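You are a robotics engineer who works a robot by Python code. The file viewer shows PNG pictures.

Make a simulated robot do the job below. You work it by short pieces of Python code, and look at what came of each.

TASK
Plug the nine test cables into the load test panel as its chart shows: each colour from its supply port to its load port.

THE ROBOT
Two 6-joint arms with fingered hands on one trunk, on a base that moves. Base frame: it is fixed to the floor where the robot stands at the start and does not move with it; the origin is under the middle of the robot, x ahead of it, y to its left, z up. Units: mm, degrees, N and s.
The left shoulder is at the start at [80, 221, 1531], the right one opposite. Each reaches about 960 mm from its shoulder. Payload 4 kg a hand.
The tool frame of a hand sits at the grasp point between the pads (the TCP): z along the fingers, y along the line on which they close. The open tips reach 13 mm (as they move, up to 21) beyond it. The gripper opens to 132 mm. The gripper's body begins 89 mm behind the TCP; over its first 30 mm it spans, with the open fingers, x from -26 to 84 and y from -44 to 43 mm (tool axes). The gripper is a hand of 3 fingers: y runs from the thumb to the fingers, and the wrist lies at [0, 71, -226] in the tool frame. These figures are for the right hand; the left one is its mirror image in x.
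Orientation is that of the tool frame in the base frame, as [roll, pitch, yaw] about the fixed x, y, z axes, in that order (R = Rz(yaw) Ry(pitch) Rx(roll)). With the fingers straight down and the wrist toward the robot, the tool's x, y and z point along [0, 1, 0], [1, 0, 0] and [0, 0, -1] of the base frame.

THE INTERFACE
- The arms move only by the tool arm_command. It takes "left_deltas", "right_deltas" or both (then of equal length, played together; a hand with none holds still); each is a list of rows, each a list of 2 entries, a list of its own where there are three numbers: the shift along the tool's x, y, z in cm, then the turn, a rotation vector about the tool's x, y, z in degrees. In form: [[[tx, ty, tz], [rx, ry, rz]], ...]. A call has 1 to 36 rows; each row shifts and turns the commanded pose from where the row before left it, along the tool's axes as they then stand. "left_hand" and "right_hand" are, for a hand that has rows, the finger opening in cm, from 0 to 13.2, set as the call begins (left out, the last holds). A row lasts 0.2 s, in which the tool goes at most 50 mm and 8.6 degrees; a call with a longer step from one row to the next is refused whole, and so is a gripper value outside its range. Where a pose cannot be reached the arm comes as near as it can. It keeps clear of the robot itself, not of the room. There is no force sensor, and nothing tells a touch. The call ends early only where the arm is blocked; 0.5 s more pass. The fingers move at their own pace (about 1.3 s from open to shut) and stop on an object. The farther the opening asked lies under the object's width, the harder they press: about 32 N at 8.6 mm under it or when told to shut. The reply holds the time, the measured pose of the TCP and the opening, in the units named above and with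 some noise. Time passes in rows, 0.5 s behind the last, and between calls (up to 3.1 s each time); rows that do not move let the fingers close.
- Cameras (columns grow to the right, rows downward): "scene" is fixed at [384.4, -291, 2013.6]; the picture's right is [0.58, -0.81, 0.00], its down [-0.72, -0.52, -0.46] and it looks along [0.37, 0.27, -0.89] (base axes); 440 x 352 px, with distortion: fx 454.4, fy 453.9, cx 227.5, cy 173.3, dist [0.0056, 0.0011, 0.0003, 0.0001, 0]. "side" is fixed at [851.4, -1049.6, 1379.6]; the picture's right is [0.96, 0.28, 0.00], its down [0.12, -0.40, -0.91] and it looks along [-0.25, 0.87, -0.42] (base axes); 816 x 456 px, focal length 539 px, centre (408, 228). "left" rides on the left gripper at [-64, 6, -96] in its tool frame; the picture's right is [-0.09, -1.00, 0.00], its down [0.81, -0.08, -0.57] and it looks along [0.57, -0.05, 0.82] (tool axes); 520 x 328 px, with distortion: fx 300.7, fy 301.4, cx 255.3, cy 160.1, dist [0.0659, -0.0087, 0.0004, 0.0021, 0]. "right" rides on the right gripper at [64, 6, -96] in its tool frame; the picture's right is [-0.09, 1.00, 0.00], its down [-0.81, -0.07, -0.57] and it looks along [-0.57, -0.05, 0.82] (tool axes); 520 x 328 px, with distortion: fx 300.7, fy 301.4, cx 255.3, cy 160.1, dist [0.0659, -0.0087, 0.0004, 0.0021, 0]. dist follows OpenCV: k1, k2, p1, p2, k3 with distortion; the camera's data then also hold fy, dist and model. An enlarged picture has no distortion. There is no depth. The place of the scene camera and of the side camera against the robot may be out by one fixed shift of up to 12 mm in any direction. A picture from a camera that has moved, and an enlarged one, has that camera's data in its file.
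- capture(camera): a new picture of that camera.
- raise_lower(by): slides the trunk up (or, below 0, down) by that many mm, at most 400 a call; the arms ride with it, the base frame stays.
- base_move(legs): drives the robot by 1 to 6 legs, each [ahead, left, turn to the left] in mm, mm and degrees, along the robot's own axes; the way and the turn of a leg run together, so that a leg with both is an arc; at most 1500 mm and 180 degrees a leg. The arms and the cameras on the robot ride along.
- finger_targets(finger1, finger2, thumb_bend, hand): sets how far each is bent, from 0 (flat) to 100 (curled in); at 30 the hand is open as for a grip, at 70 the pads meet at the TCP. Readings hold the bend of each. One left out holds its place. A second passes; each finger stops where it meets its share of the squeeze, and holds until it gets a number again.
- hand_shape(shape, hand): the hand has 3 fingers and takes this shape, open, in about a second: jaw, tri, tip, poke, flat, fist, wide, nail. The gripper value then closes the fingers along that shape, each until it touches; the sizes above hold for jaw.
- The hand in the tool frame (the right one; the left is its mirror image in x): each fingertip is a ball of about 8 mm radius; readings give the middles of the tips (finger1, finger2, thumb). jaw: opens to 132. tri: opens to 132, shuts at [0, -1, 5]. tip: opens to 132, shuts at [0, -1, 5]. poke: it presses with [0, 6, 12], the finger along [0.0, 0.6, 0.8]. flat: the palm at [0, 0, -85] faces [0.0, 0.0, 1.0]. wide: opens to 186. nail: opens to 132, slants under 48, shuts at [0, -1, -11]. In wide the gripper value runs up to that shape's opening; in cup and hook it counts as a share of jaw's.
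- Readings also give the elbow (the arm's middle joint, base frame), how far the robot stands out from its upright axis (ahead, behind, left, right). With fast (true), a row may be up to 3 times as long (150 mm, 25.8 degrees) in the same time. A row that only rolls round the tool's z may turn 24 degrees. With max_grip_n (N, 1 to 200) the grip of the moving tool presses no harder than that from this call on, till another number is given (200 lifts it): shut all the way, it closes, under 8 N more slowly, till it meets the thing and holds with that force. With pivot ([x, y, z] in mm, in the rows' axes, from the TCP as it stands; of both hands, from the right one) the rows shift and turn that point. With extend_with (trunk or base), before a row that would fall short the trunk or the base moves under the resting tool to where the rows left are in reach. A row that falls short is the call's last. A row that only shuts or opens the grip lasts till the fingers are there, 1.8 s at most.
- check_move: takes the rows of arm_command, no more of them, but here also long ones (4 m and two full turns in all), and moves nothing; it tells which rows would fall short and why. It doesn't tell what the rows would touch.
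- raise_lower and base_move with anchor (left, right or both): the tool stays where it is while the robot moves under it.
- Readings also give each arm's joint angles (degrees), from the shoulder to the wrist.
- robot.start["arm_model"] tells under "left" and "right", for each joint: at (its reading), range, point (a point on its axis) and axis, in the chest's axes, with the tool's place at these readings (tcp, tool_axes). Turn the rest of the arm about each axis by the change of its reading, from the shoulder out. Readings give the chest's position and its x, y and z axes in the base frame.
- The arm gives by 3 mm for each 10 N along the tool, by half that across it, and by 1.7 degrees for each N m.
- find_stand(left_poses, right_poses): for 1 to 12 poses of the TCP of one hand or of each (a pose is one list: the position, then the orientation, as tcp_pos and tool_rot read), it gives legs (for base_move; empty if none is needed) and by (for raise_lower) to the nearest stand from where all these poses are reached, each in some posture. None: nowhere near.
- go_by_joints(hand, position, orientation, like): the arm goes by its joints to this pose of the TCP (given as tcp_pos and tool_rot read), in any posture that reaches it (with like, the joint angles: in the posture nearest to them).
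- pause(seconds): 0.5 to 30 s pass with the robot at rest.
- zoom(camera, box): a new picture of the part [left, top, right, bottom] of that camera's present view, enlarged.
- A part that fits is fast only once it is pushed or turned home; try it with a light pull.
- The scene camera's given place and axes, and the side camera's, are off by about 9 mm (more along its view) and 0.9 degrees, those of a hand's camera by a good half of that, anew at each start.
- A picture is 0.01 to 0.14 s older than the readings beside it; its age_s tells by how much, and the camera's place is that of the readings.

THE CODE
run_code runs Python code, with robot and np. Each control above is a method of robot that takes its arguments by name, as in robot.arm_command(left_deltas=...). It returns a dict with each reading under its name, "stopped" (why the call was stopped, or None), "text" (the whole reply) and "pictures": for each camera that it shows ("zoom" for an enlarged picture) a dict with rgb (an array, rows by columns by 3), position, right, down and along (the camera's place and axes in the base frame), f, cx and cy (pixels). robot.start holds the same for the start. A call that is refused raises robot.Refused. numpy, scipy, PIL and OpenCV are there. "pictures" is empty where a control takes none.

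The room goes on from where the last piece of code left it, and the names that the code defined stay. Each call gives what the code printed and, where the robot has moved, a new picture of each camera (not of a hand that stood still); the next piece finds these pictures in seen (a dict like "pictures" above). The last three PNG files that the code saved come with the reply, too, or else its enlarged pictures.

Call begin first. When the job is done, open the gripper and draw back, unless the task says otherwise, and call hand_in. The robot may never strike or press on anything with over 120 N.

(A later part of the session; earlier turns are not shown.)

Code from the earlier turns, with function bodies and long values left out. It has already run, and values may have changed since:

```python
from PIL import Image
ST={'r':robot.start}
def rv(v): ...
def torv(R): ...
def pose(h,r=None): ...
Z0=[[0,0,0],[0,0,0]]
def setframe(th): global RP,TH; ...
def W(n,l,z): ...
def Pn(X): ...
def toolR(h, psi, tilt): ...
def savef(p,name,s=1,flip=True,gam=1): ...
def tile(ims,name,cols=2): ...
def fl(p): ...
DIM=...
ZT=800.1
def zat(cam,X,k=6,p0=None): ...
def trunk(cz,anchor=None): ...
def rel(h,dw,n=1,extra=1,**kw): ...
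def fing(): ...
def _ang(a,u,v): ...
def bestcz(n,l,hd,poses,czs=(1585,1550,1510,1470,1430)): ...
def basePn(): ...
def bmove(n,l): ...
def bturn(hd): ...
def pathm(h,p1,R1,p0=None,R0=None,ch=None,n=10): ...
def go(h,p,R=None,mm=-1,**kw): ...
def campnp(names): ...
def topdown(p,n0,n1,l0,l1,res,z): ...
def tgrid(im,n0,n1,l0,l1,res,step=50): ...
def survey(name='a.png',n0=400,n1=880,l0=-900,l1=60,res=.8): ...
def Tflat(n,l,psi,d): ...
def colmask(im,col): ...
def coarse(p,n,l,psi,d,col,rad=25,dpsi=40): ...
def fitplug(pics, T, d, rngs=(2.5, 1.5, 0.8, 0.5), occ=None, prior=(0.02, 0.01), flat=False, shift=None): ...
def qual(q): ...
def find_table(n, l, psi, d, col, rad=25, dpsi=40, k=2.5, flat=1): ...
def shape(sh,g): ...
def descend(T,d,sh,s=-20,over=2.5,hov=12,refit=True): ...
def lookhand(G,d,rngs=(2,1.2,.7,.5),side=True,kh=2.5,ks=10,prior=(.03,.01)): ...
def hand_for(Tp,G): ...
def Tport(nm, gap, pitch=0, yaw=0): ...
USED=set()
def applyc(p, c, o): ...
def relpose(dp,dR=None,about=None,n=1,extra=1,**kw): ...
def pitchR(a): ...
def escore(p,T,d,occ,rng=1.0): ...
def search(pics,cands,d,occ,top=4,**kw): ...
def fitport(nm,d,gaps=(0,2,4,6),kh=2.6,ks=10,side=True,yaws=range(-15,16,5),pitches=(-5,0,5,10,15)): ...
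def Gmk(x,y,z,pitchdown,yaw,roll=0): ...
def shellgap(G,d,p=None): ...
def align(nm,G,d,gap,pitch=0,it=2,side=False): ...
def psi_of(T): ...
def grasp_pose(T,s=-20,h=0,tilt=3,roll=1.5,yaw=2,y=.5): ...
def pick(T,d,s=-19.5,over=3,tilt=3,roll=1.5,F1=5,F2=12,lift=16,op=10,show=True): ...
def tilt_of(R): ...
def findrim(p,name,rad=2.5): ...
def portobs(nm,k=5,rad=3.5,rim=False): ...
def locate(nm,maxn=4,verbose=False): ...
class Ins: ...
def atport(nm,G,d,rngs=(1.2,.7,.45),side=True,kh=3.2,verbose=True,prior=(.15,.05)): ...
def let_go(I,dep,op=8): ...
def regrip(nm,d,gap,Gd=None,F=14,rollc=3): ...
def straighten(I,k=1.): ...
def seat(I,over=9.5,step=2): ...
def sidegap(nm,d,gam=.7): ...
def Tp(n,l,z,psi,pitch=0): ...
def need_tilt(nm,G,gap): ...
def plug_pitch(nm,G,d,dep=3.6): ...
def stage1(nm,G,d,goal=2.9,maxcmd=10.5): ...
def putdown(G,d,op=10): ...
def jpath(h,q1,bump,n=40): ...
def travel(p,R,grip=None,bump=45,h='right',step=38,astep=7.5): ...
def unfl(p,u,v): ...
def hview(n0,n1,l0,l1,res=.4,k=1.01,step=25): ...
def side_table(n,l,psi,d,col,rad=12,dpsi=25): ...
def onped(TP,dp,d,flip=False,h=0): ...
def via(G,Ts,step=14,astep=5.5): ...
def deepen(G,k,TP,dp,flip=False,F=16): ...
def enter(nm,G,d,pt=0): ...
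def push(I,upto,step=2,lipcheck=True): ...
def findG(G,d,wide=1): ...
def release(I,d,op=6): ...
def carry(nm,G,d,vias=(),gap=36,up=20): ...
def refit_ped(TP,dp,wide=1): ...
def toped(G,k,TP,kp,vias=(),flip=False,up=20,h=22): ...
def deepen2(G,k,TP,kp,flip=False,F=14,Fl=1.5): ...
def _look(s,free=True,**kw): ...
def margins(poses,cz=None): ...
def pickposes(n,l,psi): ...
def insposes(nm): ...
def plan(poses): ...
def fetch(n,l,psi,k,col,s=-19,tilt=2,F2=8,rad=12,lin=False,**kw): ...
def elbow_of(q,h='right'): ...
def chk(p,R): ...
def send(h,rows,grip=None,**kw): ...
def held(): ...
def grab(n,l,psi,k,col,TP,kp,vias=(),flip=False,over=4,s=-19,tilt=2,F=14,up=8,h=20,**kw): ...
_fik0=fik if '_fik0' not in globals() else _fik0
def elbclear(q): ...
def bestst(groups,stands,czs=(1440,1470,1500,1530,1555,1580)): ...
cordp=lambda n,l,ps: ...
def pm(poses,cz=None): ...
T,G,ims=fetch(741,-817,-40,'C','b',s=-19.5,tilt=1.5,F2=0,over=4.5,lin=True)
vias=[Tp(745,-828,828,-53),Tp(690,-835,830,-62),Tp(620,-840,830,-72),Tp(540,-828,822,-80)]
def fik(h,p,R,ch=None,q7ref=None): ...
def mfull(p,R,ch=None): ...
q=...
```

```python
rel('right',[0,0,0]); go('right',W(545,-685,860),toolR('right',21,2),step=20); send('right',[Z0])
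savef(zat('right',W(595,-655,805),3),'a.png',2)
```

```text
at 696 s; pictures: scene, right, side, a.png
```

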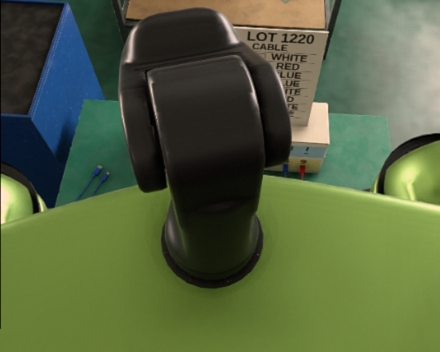

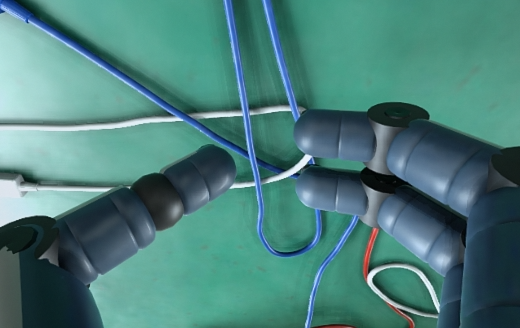

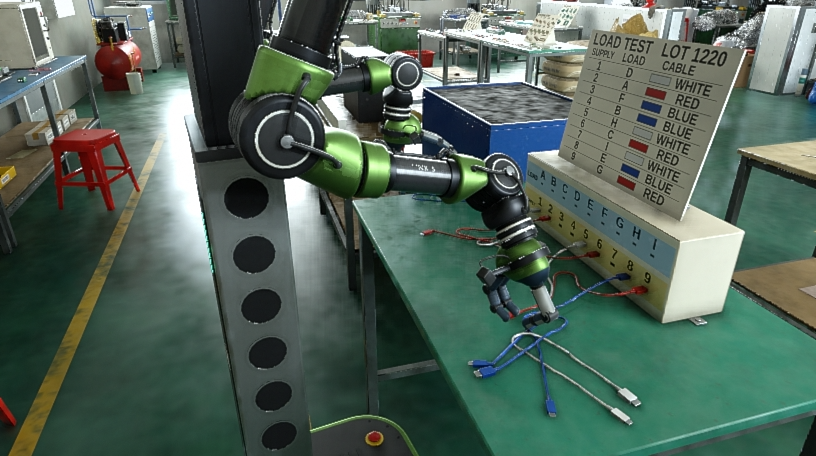

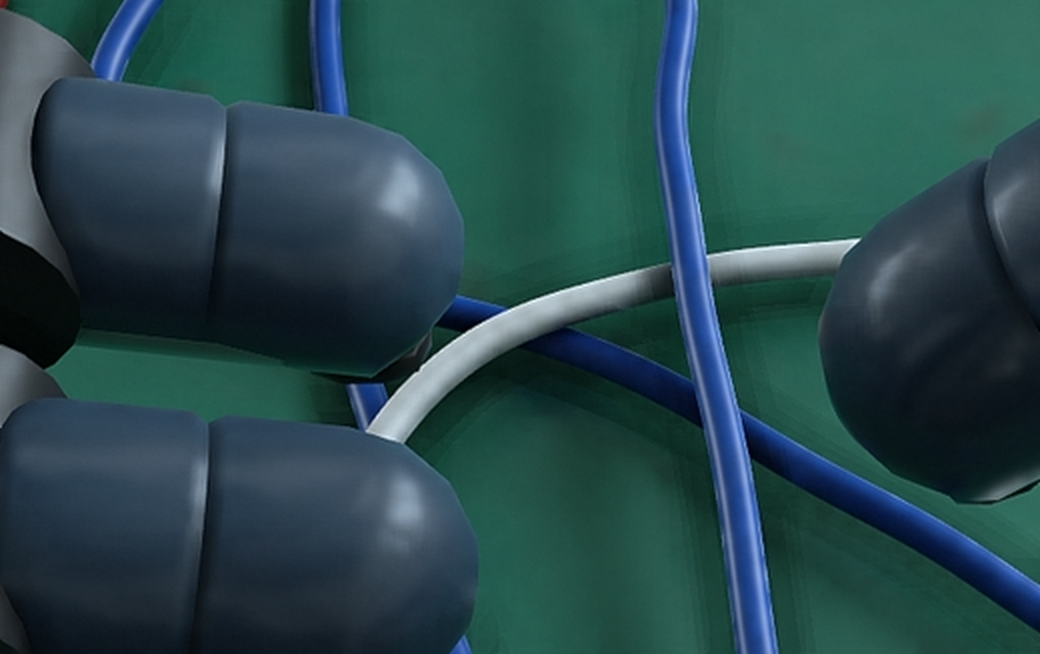

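```python
def cordpose(n,l,psi,h,y=0):
    Rt=toolR('right',psi,1); c=W(n,l,ZT+h)+RP@rv([0,0,psi])@[0,y,0]; return c-Rt@np.array([0,0,-2.]),Rt
def pinch(n,l,psi,op=12,y=0,F=4,over=2.5,lift=14):
    shape('nail',op); go('right',*cordpose(n,l,psi,18,y),step=15); send('right',[Z0]); i0=fl(zat('right',W(n,l,803),2.5))
    go('right',*cordpose(n,l,psi,-over,y),step=6); send('right',[Z0]); i1=fl(zat('right',W(n,l,803),2.5))
    send('right',[Z0],grip=0,max_grip_n=F); send('right',[Z0]*3); print(fing()); rel('right',[0,0,lift],n=2); print(fing())
    i2=fl(zat('right',W(n,l,803+lift),2)); i3=zat('side',W(n,l,803+lift),7)['rgb'][64:392,148:668]
    return [i0,i1,i2,i3]
ims=pinch(530,-703.5,23,op=11,y=-1)
tile(ims,'a.png')
```

```text
w 0.1 tips [[11.8, 5.8, -11.8], [-12.1, 5.1, -10.1], [-0.7, -5.5, -11.6]]
w 0.1 tips [[11.8, 5.8, -11.8], [-12.1, 5.1, -10.1], [-0.7, -5.5, -11.6]]
at 704 s; pictures: scene, right, side, a.png
```

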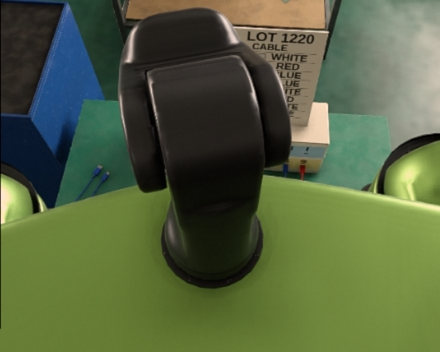

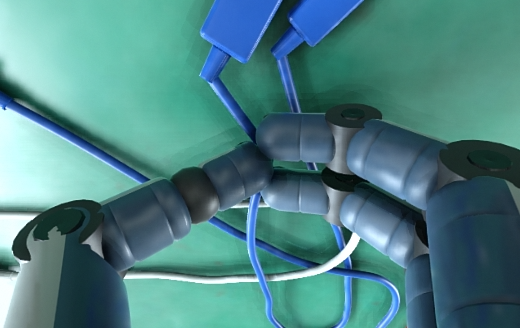

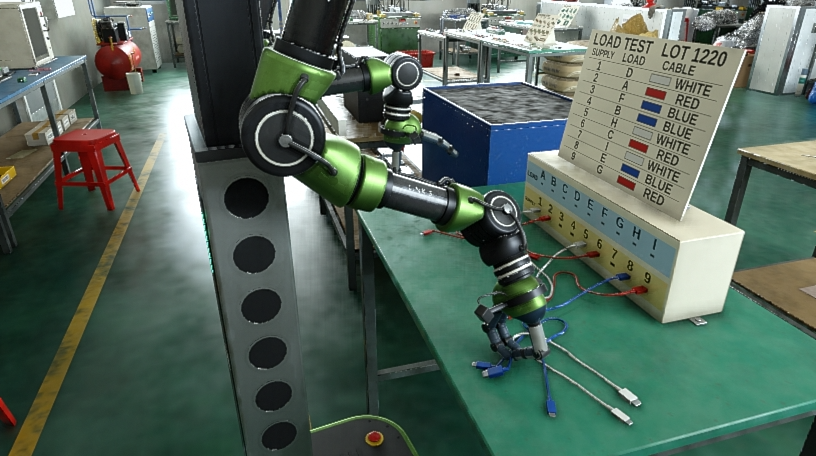

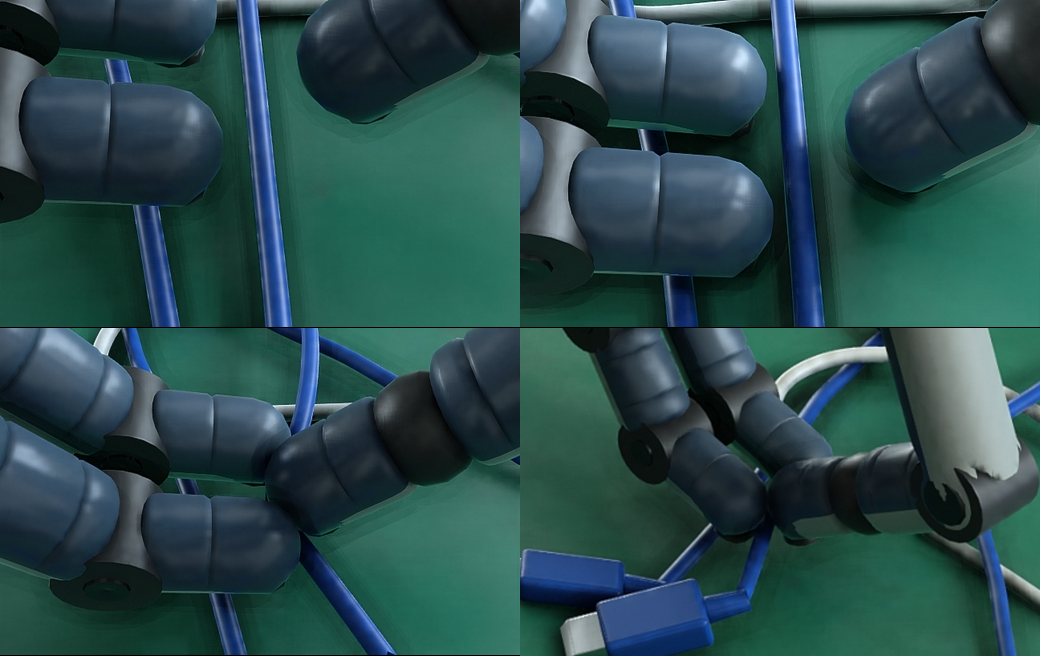

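```python
way=[(540,-703,850,23),(565,-705,893,30),(620,-735,897,65),(690,-755,897,100),(748,-765,890,125),(748,-765,868,130),(735,-748,835,132),(715,-724,806,132)]
ps=[(W(n,l,z),toolR('right',a,1)) for n,l,z,a in way]
for cz in (1500,1545,1580): print(cz,pm(ps,cz))
```

```text
1500 [11, 6, -16, 6, 35, 33, 31, 26]
1545 [11, 7, -14, 7, 31, 28, 26, 25]
1580 [12, 8, -12, 10, 27, 24, 21, 20]
at 704 s; pictures: none, as the robot has not moved
```

```python
way=[(540,-703,850,23),(570,-700,893,25),(630,-705,897,30),(700,-725,897,50),(730,-750,897,90),(748,-765,890,125),(748,-765,868,130),(735,-748,835,132),(715,-724,806,132)]
ps=[(W(n,l,z),toolR('right',a,1)) for n,l,z,a in way]
print(pm(ps)); print([round(pathm('right',*ps[i+1],*ps[i])[0]) for i in range(len(ps)-1)])
if min(pathm('right',*ps[i+1],*ps[i])[0] for i in range(len(ps)-1))>1:
    ims=[]
    for i,(p,R) in enumerate(ps[:7]):
        go('right',p,R,step=14,astep=5)
        if i in (1,6): send('right',[Z0]); ims.append(zat('side',p-[0,0,35],3.5)['rgb'])
    tile(ims,'a.png',1)
```

```text
[11, 13, 13, 15, 18, 31, 28, 26, 25]
[11, 12, 13, -99, 20, 28, 26, 25]
at 704 s; pictures: none, as the robot has not moved
```

```python
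way=[(540,-703,850,23),(570,-700,893,25),(630,-710,897,30),(700,-735,897,45),(750,-755,890,55),(750,-755,868,55),(737,-738,835,55),(718,-714,806,55)]
ps=[(W(n,l,z),toolR('right',a,1)) for n,l,z,a in way]
mm=[round(pathm('right',*ps[i+1],*ps[i])[0]) for i in range(len(ps)-1)]; print(mm)
if min(mm)>1:
    ims=[]
    for i,(p,R) in enumerate(ps[:6]):
        go('right',p,R,step=14,astep=5)
        if i in (1,5): send('right',[Z0]); ims.append(zat('side',p-[0,0,35],3.5)['rgb'])
    tile(ims,'a.png',1)
```

```text
[11, 11, 12, 16, 22, 24, 22]
at 714 s; pictures: scene, right, side, a.png
```

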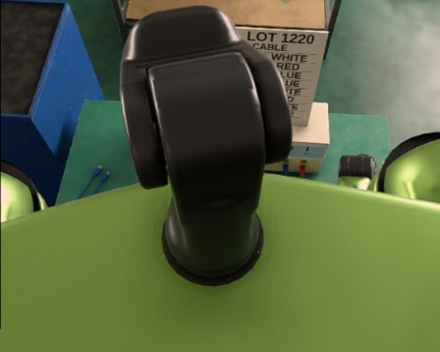

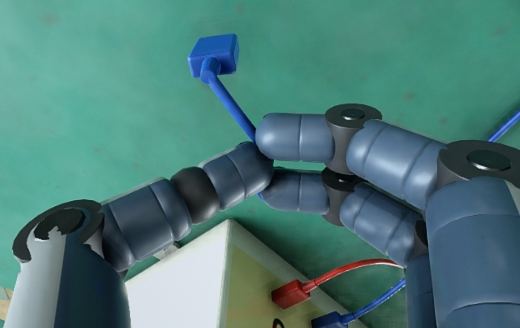

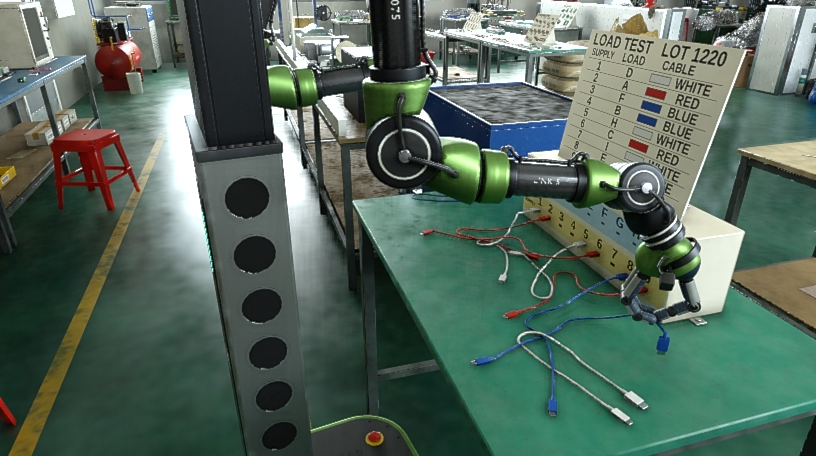

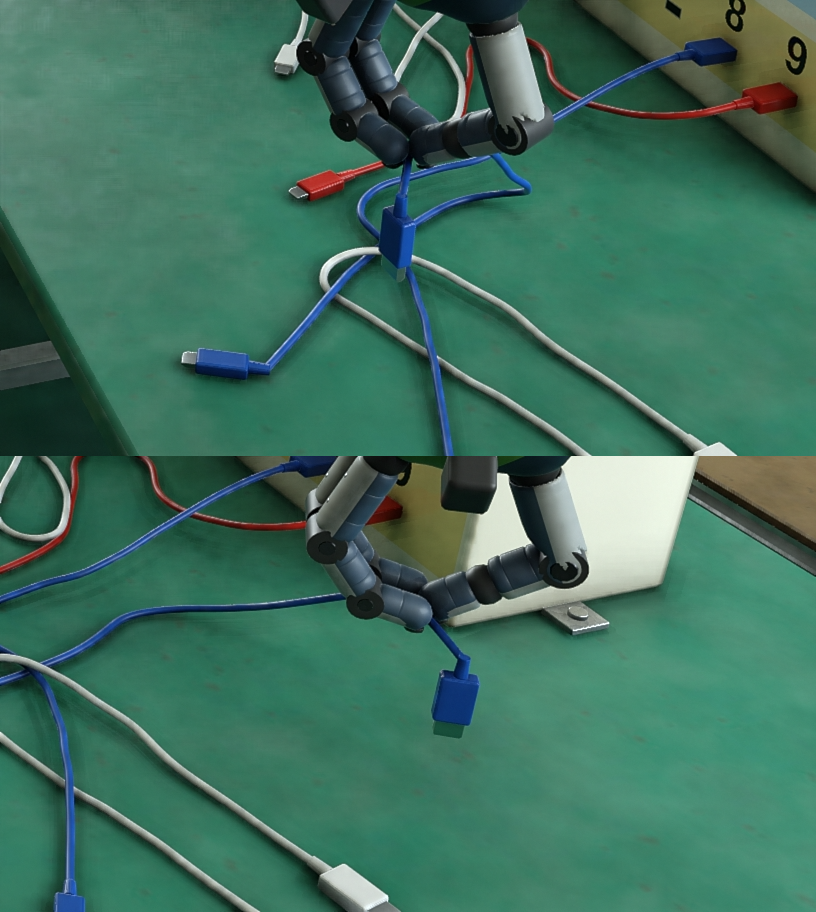

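```python
way=[(756,-762,866,64),(756,-762,855,64),(748,-742,842,64),(738,-720,824,64),(730,-702,808,64)]
ps=[(W(n,l,z),toolR('right',a,1)) for n,l,z,a in way]; print(pm(ps))
for p,R in ps: go('right',p,R,step=8,astep=4)
send('right',[Z0]); i0=zat('side',W(735,-740,805),4)['rgb']
send('right',[Z0]*2,grip=20,max_grip_n=200); rel('right',[0,0,45],n=3)
i1=zat('side',W(735,-740,805),4)['rgb']; tile([i0,i1],'b.png',1)
go('right',W(690,-690,880),toolR('right',0,1),step=20); send('right',[Z0]); survey('a.png',l1=-400,res=.5)
```

```text
[8, 8, 13, 20, 22]
at 726 s; pictures: scene, right, side, b.png, a.png
```

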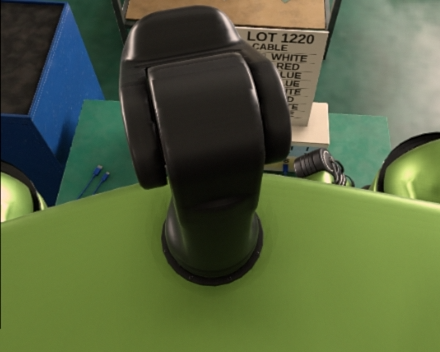

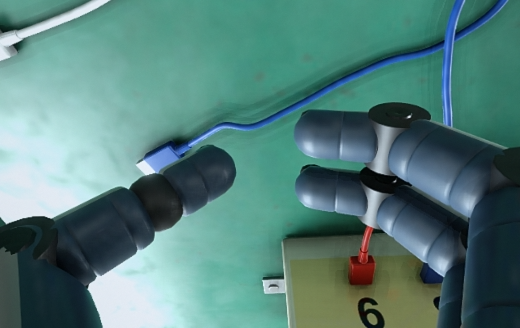

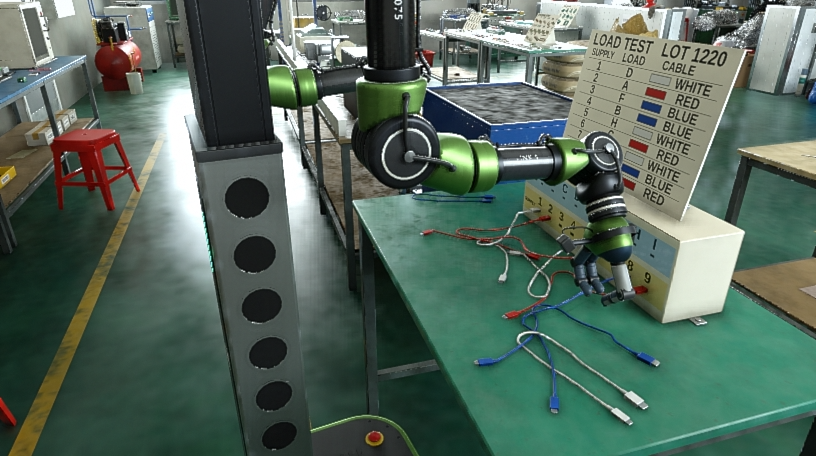

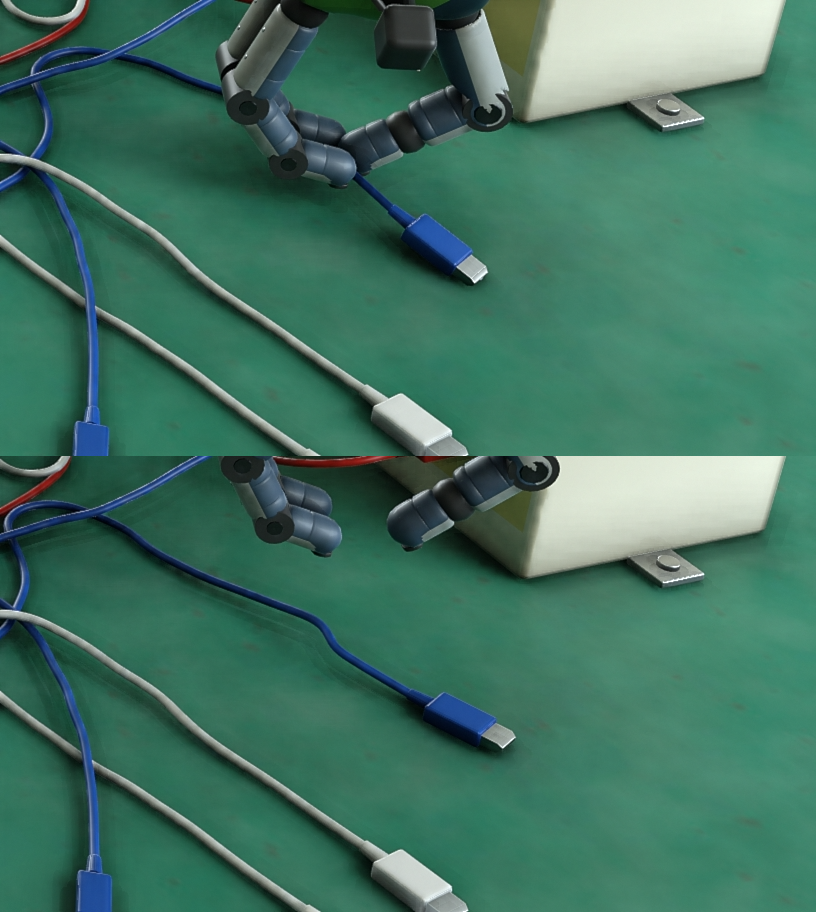

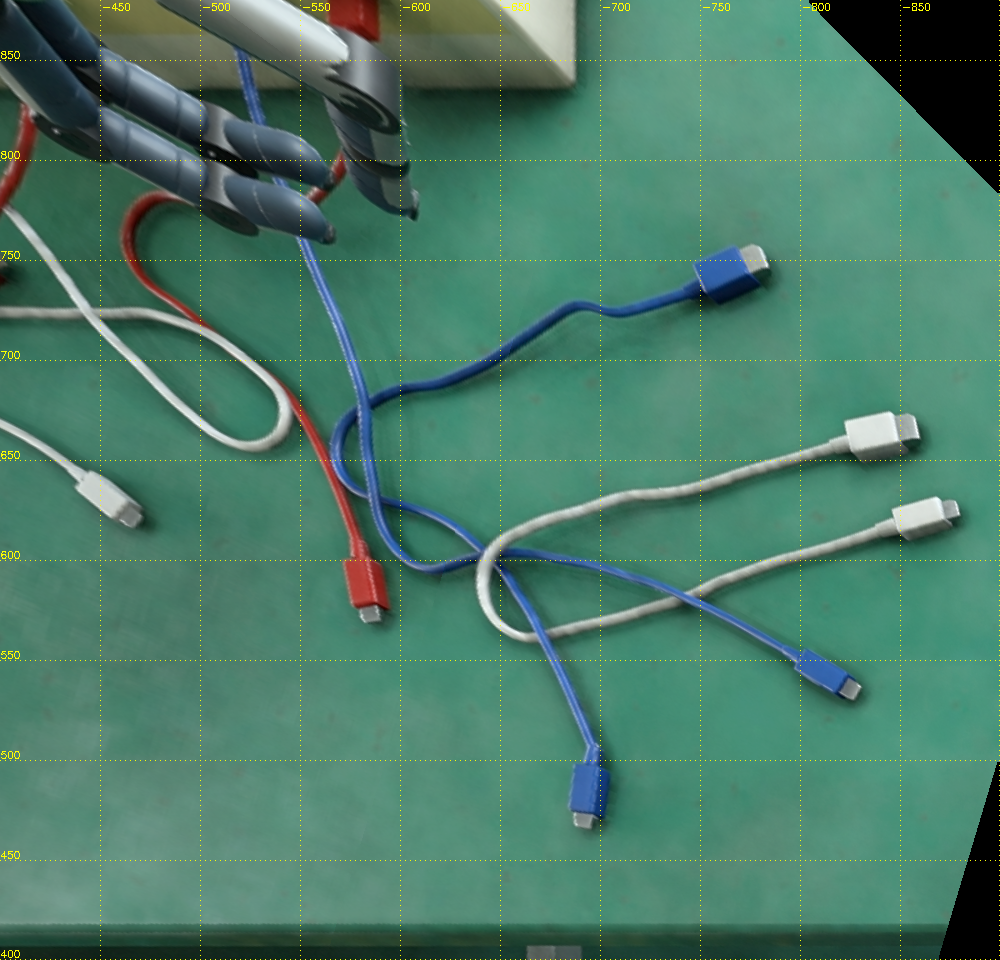

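```python
Image.fromarray(zat('side',W(742,-765,805),12)['rgb']).save('a.png')
TPw,ip=side_table(621,-860,-76,DIM['C'],'w')
pp=[(W(n,l,z),toolR('right',ps,2)) for n,l,z,ps in [(660,-828,795,-78),(660,-825,845,-78),(620,-853,800,-70),(620,-853,830,-70)]]
for cz in (1530,1555,1585): print(cz,pm(pp,cz))
```

```text
side coarse 0.91 pos [ 623.7  -873.18  803.35] yaw -74.5 pitch(up+) 0.0 roll 0.1 [0.96]
1530 [11, 2, 15, 10]
1555 [14, 7, 19, 14]
1585 [8, 12, 14, 19]
at 726 s; pictures: a.png
```

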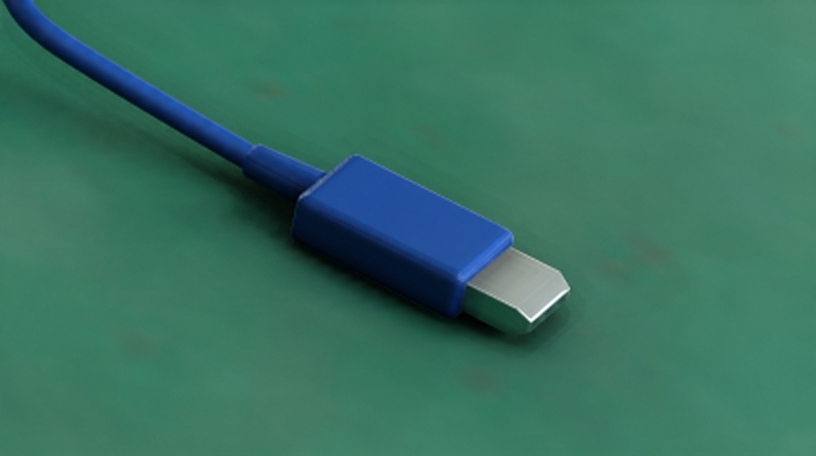

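```python
trunk(1570,'right')
go('right',W(660,-790,855),toolR('right',-55,1),step=22)
G2,ims=grab(661,-835,-80,'A','w',TPw,'C',lin=True)
tile(ims,'a.png')
```

```text
coarse 0.95 pos [ 661.69 -850.69  804.07] yaw -77.9 pitch(up+) -0.2 roll -0.0 [0.89]
down [ 658.97 -832.25  796.9 ] inhand [-18.93  -0.23  -5.99] rot(roll,pitch,yaw in plug axes) [ 1.45  3.28 -1.66] [0.92]
w 12.1 tips [[11.4, 8.8, -12.0], [-11.8, 14.0, -11.3], [0.1, -16.4, -12.8]]
t736.7 pos [ 662.4  -850.63  804.22] yaw -78.8 pitch(up+) -1.1 roll -0.1 | inhand [-19.26  -1.84  -6.34] rot(roll,pitch,yaw in plug axes) [ 1.28  3.36 -2.56] sh [0. 0. 0.] [0.82]
t737.7 pos [ 660.29 -850.25  817.19] yaw -79.4 pitch(up+) -0.4 roll 1.2 | inhand [-19.2   -1.9   -6.21] rot(roll,pitch,yaw in plug axes) [ 2.47  2.62 -3.16] sh [0. 0. 0.] [0.77]
HELD w 11.6 tips [[12.4, 8.6, -10.8], [-11.5, 12.8, -10.6], [0.1, -16.4, -12.8]]
inhand [-19.46  -1.95  -5.96] rot(roll,pitch,yaw in plug axes) [ 2.57  2.09 -3.43] [0.89] w 11.6 tips [[12.4, 8.6, -10.8], [-11.5, 12.8, -10.6], [0.1, -16.4, -12.8]]
ped pos [ 623.68 -873.1   803.35] yaw -74.5 pitch(up+) 0.0 roll 0.1 moved [-0.1 -0.  -0. ] [0.96] (91, 91)
inhand [-21.17  -2.31  -6.54] rot(roll,pitch,yaw in plug axes) [-4.9   2.39 -3.07] [0.78] w 11.1 tips [[12.4, 8.6, -10.8], [-11.9, 13.4, -11.2], [-0.4, -16.4, -11.6]]
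inhand [-20.35  -1.99 -11.11] rot(roll,pitch,yaw in plug axes) [-4.97  4.45 -1.66] [0.89] w 8.2 tips [[12.7, 7.3, -11.2], [-12.8, 12.2, -11.7], [0.5, -13.3, -13.1]]
at 748 s; pictures: scene, right, left, side, a.png
```

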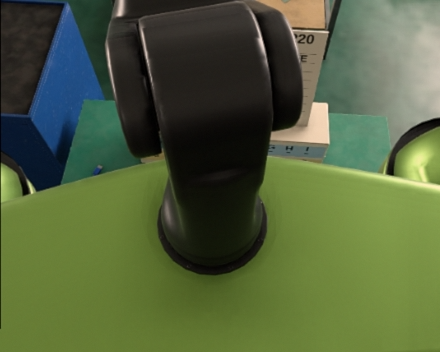

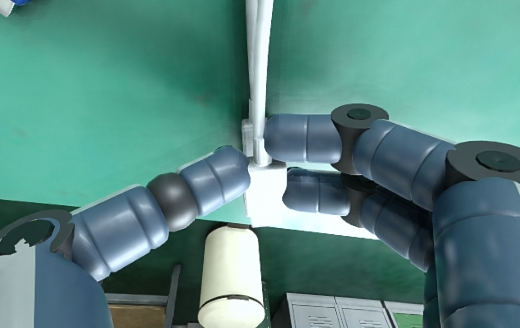

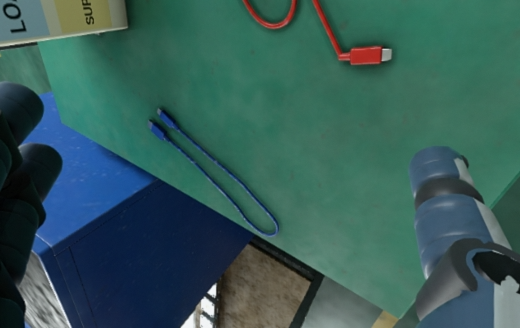

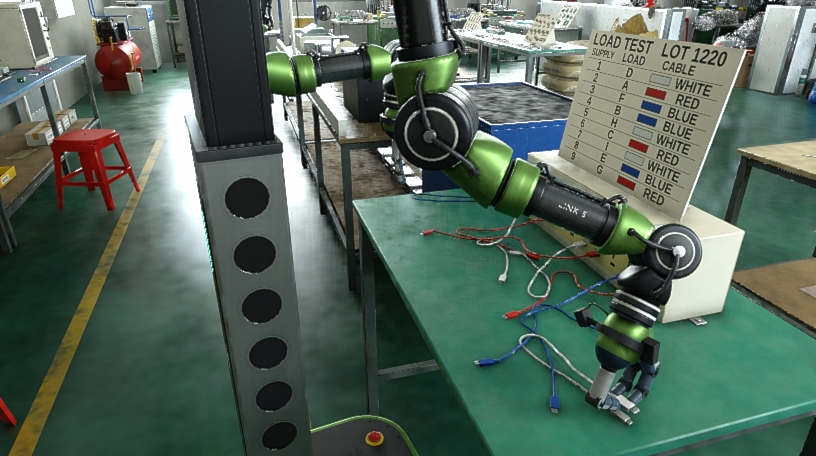

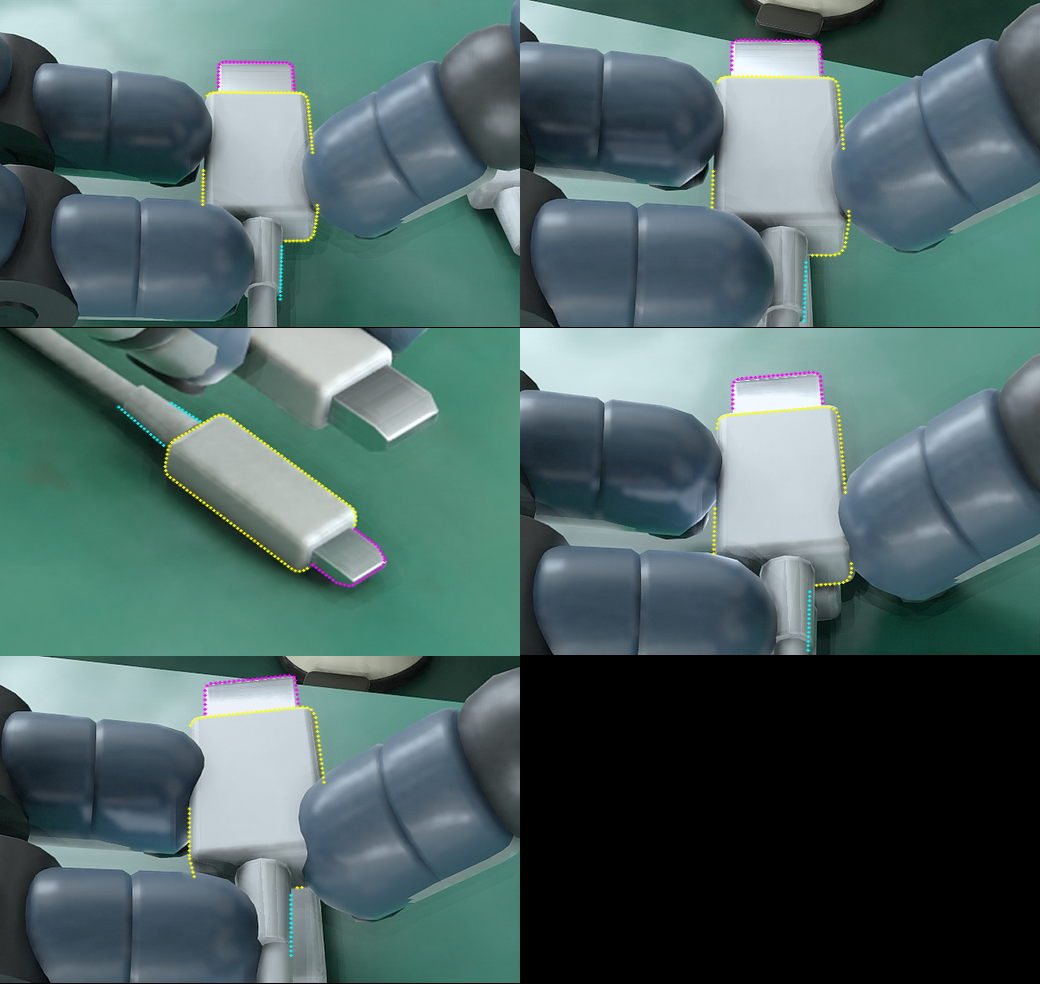

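```python
vias=[Tp(660,-835,850,-55),Tp(700,-760,868,-35),Tp(735,-670,872,-15),Tp(765,-580,870,-5),Tp(782,-535,860,0)]
print(pm([hand_for(v,G2) for v in vias+[Tport('7',36),Tport('7',0)]]))
G,im=carry('7',G2,DIM['A'],vias,up=10)
I=enter('7',G,DIM['A'])
tile([im]+I.ims[-3:],'a.png')
```

```text
[23, 24, 26, 23, 19, 15, 9]
inhand [-19.89  -1.76 -11.73] rot(roll,pitch,yaw in plug axes) [-3.73  5.12 -1.48] [0.96] w 8.1 tips [[12.7, 7.3, -11.2], [-12.8, 12.2, -11.7], [0.5, -13.3, -13.1]]
t759.9 tip-port [-28.54   0.56   0.18] ypr [ 0.3 -0.8  1. ] | G [-19.98  -1.77 -11.65] [-3.7  5.1 -1.5] 7 [0.95] w 8.1
t760.8 tip-port [-10.11   0.78  -0.52] ypr [-0.   0.2  0.1] | G [-19.91  -1.77 -11.7 ] [-3.7  5.1 -1.5] 7 [0.95] w 8.1
c-10.7 tip [-10.3   0.7  -0.6] ypr [-0.  0.  0.] sh 7.74 G [-19.9  -1.8 -11.7] [-4.  5. -1.] 0.95 7
c-7.8 tip [-7.3 -0.4 -0.8] ypr [0. 0. 0.] sh 7.74 G [-19.9  -1.8 -11.7] [-4.  5. -1.] 0.96 7
c-5.6 tip [-5.5 -0.2 -1.3] ypr [0. 0. 0.] sh 7.74 G [-19.9  -1.8 -11.7] [-4.  5. -1.] 0.95 7
c-3.0 tip [-2.6  0.3  0.2] ypr [-0.  1.  0.] sh 7.7 G [-19.9  -1.8 -11.7] [-4.  5. -1.] 0.93 7'
tilt 5.3 need 4.0
at 763 s; pictures: scene, right, side, a.png
```

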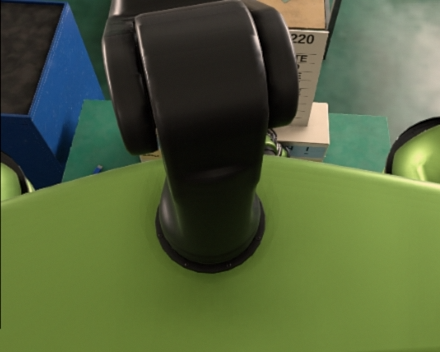

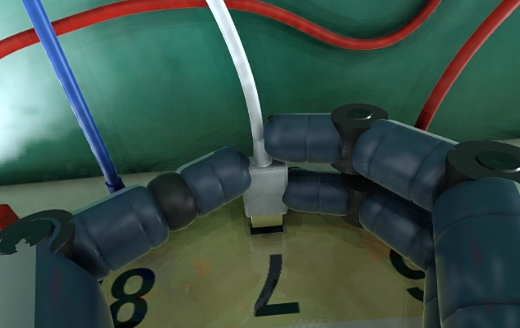

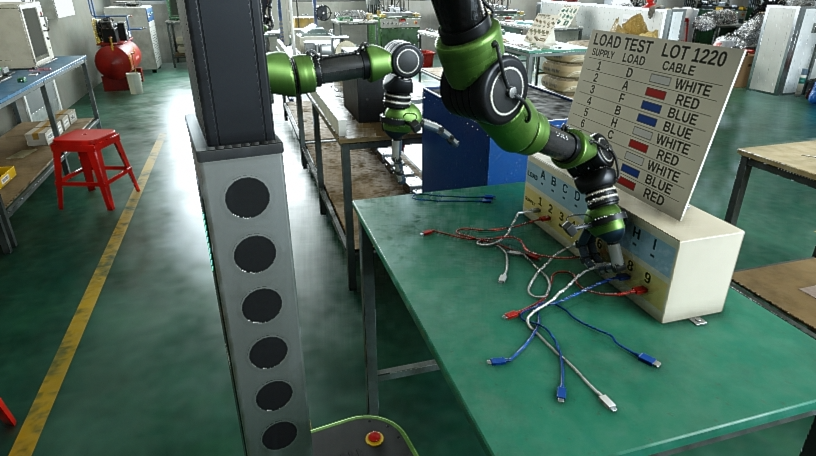

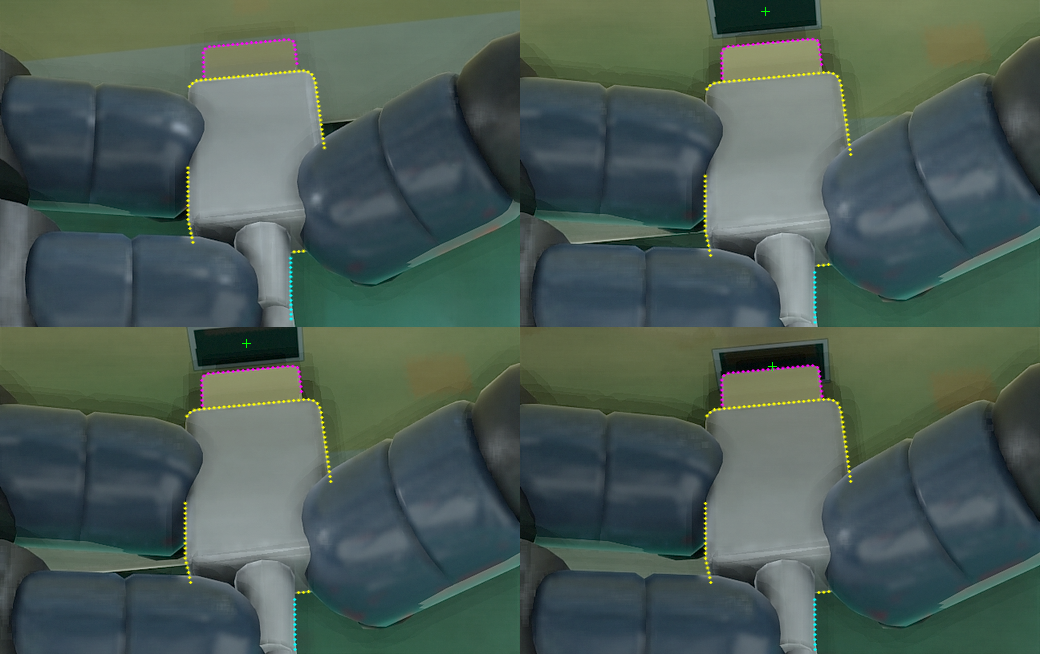

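```python
ok=push(I,17.5); print(ok)
tile(I.ims[-4:],'a.png')
```

```text
c1.5 tip [ 0.4 -0.1  0.1] ypr [ 1. -0.  0.] sh 7.34 G [-19.8  -1.6 -11.3] [-3.  5. -1.] 0.94 7'
c3.5 tip [ 1.8 -0.2  0.1] ypr [0. 1. 0.] sh 6.82 G [-19.7  -1.7 -11.8] [-3.  4. -1.] 0.92 7'
c5.5 tip [ 2.8 -0.2 -0.2] ypr [1. 2. 1.] sh 6.38 G [-19.4  -1.6 -12. ] [-3.  3. -1.] 0.93 7'
c7.5 tip [ 3.3 -0.1  0.6] ypr [1. 4. 0.] sh 5.18 G [-19.2  -1.4 -12.5] [-3.  1. -0.] 0.93 7'
c9.5 tip [ 3.7 -0.1  0.8] ypr [1. 5. 0.] sh 4.54 G [-19.   -1.3 -12.8] [-4.  0. -0.] 0.92 7'
c11.5 tip [ 4.5 -0.   1.2] ypr [1. 8. 0.] sh 3.7 G [-18.4  -1.2 -13.3] [-4. -3. -0.] 0.93 7'
SLIP
False
at 768 s; pictures: scene, right, side, a.png
```

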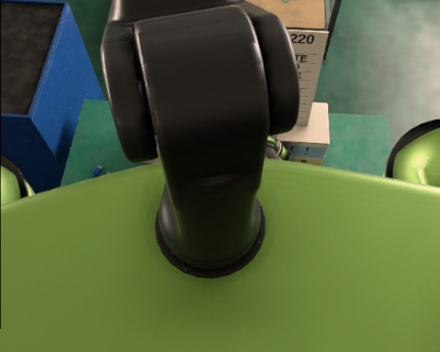

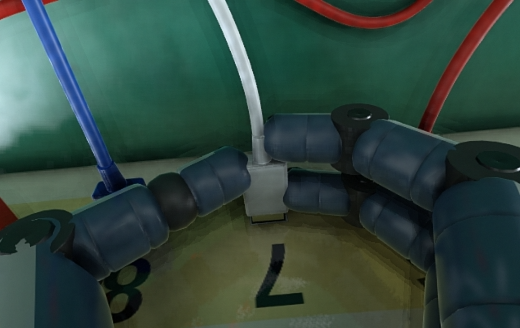

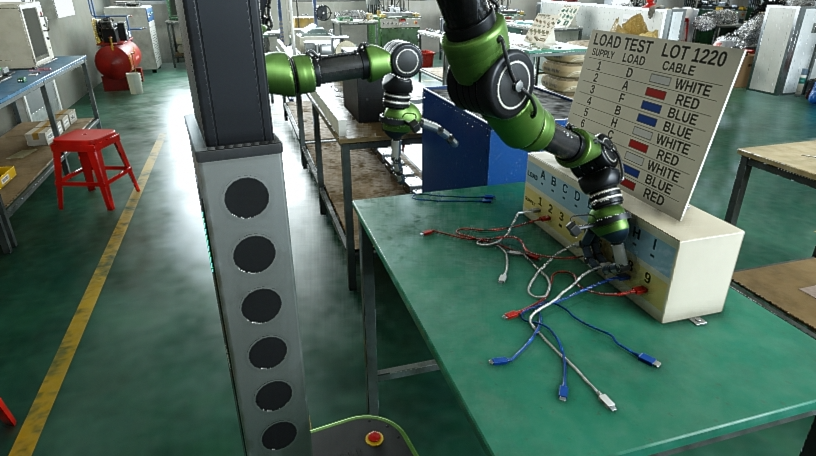

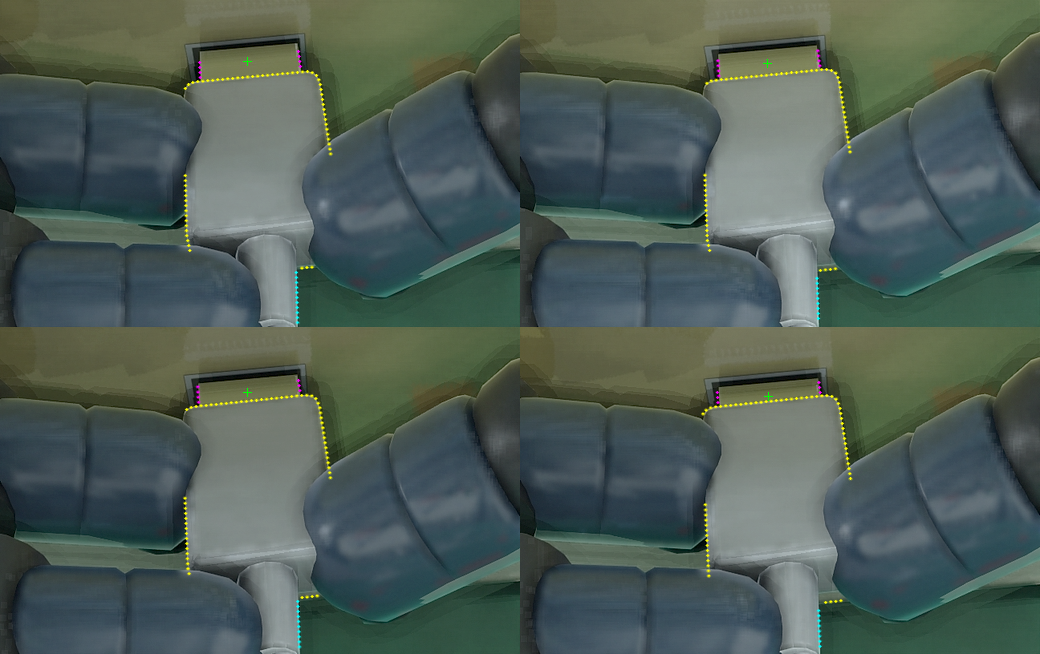

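```python
def push2(I,upto,step=2,k=.28,lip=None,tol=1.5):
    d=I.d; lip=lip or (4.5,1.15)
    while I.cmd[0]<upto-.1:
        a=I.m['ang']; dz=k*a[1] if I.cmd[0]>1 and abs(a[1])>tol and getattr(I,'dep',0)>1.3 else 0
        I.mv(np.array([min(step,upto-I.cmd[0]) if I.cmd[0]>-1 else 1.5-I.cmd[0],0,np.clip(dz,-1.5,1.5)])); m=I.look(False); I.dep=d['T']-I.sg[0]
        if m['q'][0]<.55 or I.G[0][0]-I.g0[0][0]>2.8 or np.linalg.norm(torv(I.g0[1].T@I.G[1]))>10: print('SLIP'); return False
        if I.cmd[0]>lip[0] and I.dep<lip[1]: print('LIP'); return False
    return True
I.mv(np.array([-1,0,2.5])); I.look(False)
if I.m['ang'][1]>3: I.mv(np.array([0,0,1.2])); I.look(False)
ok=push2(I,17.5); print(ok,I.cmd)
tile(I.ims[-4:],'a.png')
```

```text
c10.5 tip [5.1 0.2 3.8] ypr [1. 8. 2.] sh 0.82 G [-19.4  -1.1 -13.6] [-2. -3.  0.] 0.71 7'
c10.5 tip [5.8 0.2 3.2] ypr [2. 5. 1.] sh 1.46 G [-19.5  -1.1 -12.5] [-2.  1.  0.] 0.76 7'
c12.5 tip [6.  0.2 2.7] ypr [ 2.  1. -1.] sh 1.3 G [-19.1  -0.9 -11.2] [-4.  4.  1.] 0.76 7'
c14.5 tip [ 7.5 -0.2 -0.7] ypr [ 2. -6.  1.] sh 1.5 G [-18.5  -1.2  -9.4] [-3. 11.  0.] 0.94 
c16.5 tip [ 8.7 -0.8 -0.1] ypr [ 2. -3. -0.] sh 1.34 G [-18.7  -1.  -10.5] [-4.  8.  0.] 0.94 
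c17.5 tip [ 8.9 -0.9 -0. ] ypr [ 2. -2. -0.] sh 1.3 G [-18.6  -1.2 -10.9] [-4.  7. -0.] 0.94 
True [17.5   0.08  2.84]
at 772 s; pictures: scene, right, side, a.png
```

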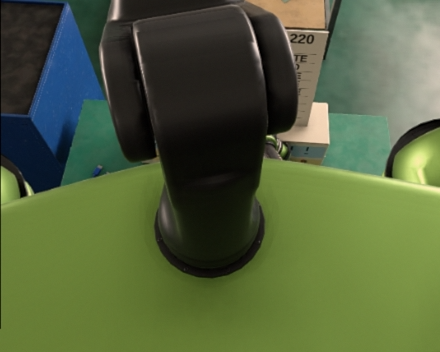

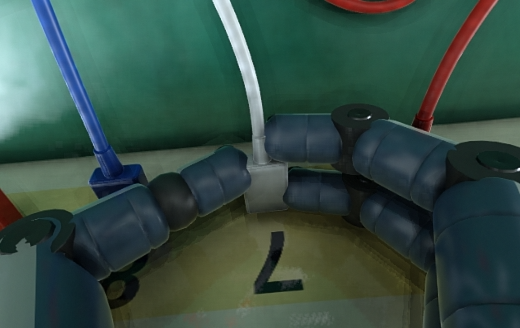

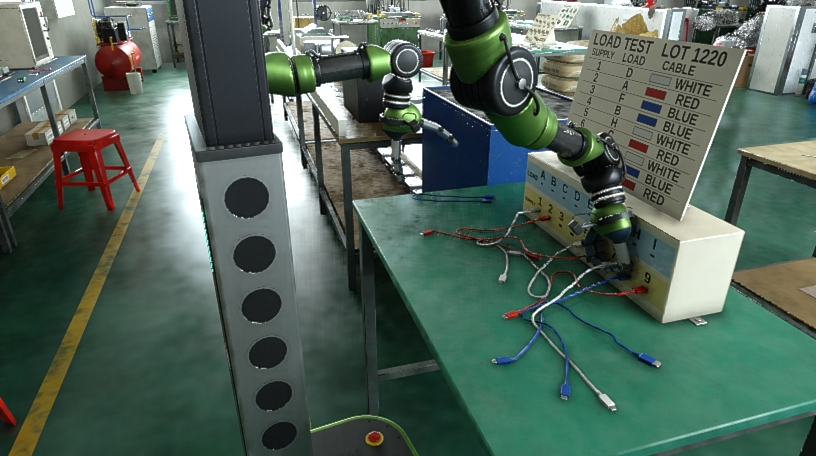

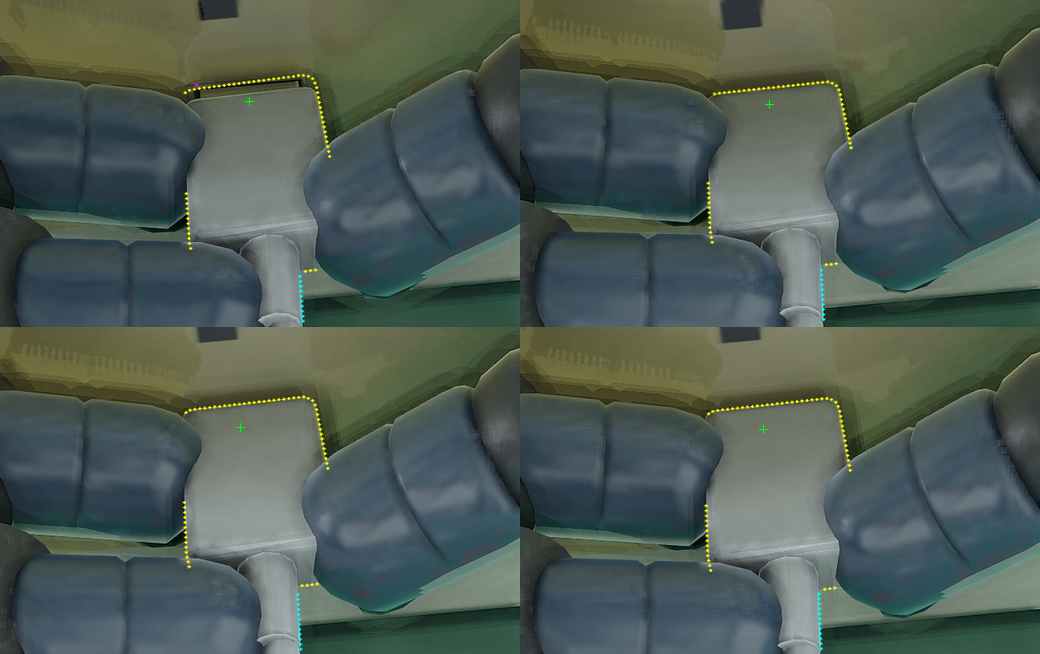

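```python
def release(I,d,op=6):
    I.mv(np.array([d['T']+.5-I.cmd[0],-I.cmd[1]*.7,-I.cmd[2]*.7]),n=3); send('right',[Z0]*2,grip=d['W']+op,max_grip_n=200); relpose(W(-6,0,12),n=3,extra=0); relpose(W(-14,0,8),n=2,extra=0); relpose(W(-45,0,12),n=4); USED.add(I.nm)
release(I,DIM['A']); go('right',W(660,-440,900),toolR('right',0,3),step=20); send('right',[Z0])
ims=[sidegap(k,DIM['A'])[1] for k in '678']; tile(ims,'b.png'); survey('a.png')
```

```text
6 side gap 0.29 dz -0.39 ] yaw -0.2 pitch(up+) 3.6 roll -0.8 [0.98]
7 side gap -0.50 dz -0.15 2] yaw 0.6 pitch(up+) -0.2 roll 0.6 [1.0]
8 side gap -0.52 dz 0.01 9] yaw 0.3 pitch(up+) 1.2 roll -1.0 [1.0]
at 780 s; pictures: scene, right, side, b.png, a.png
```

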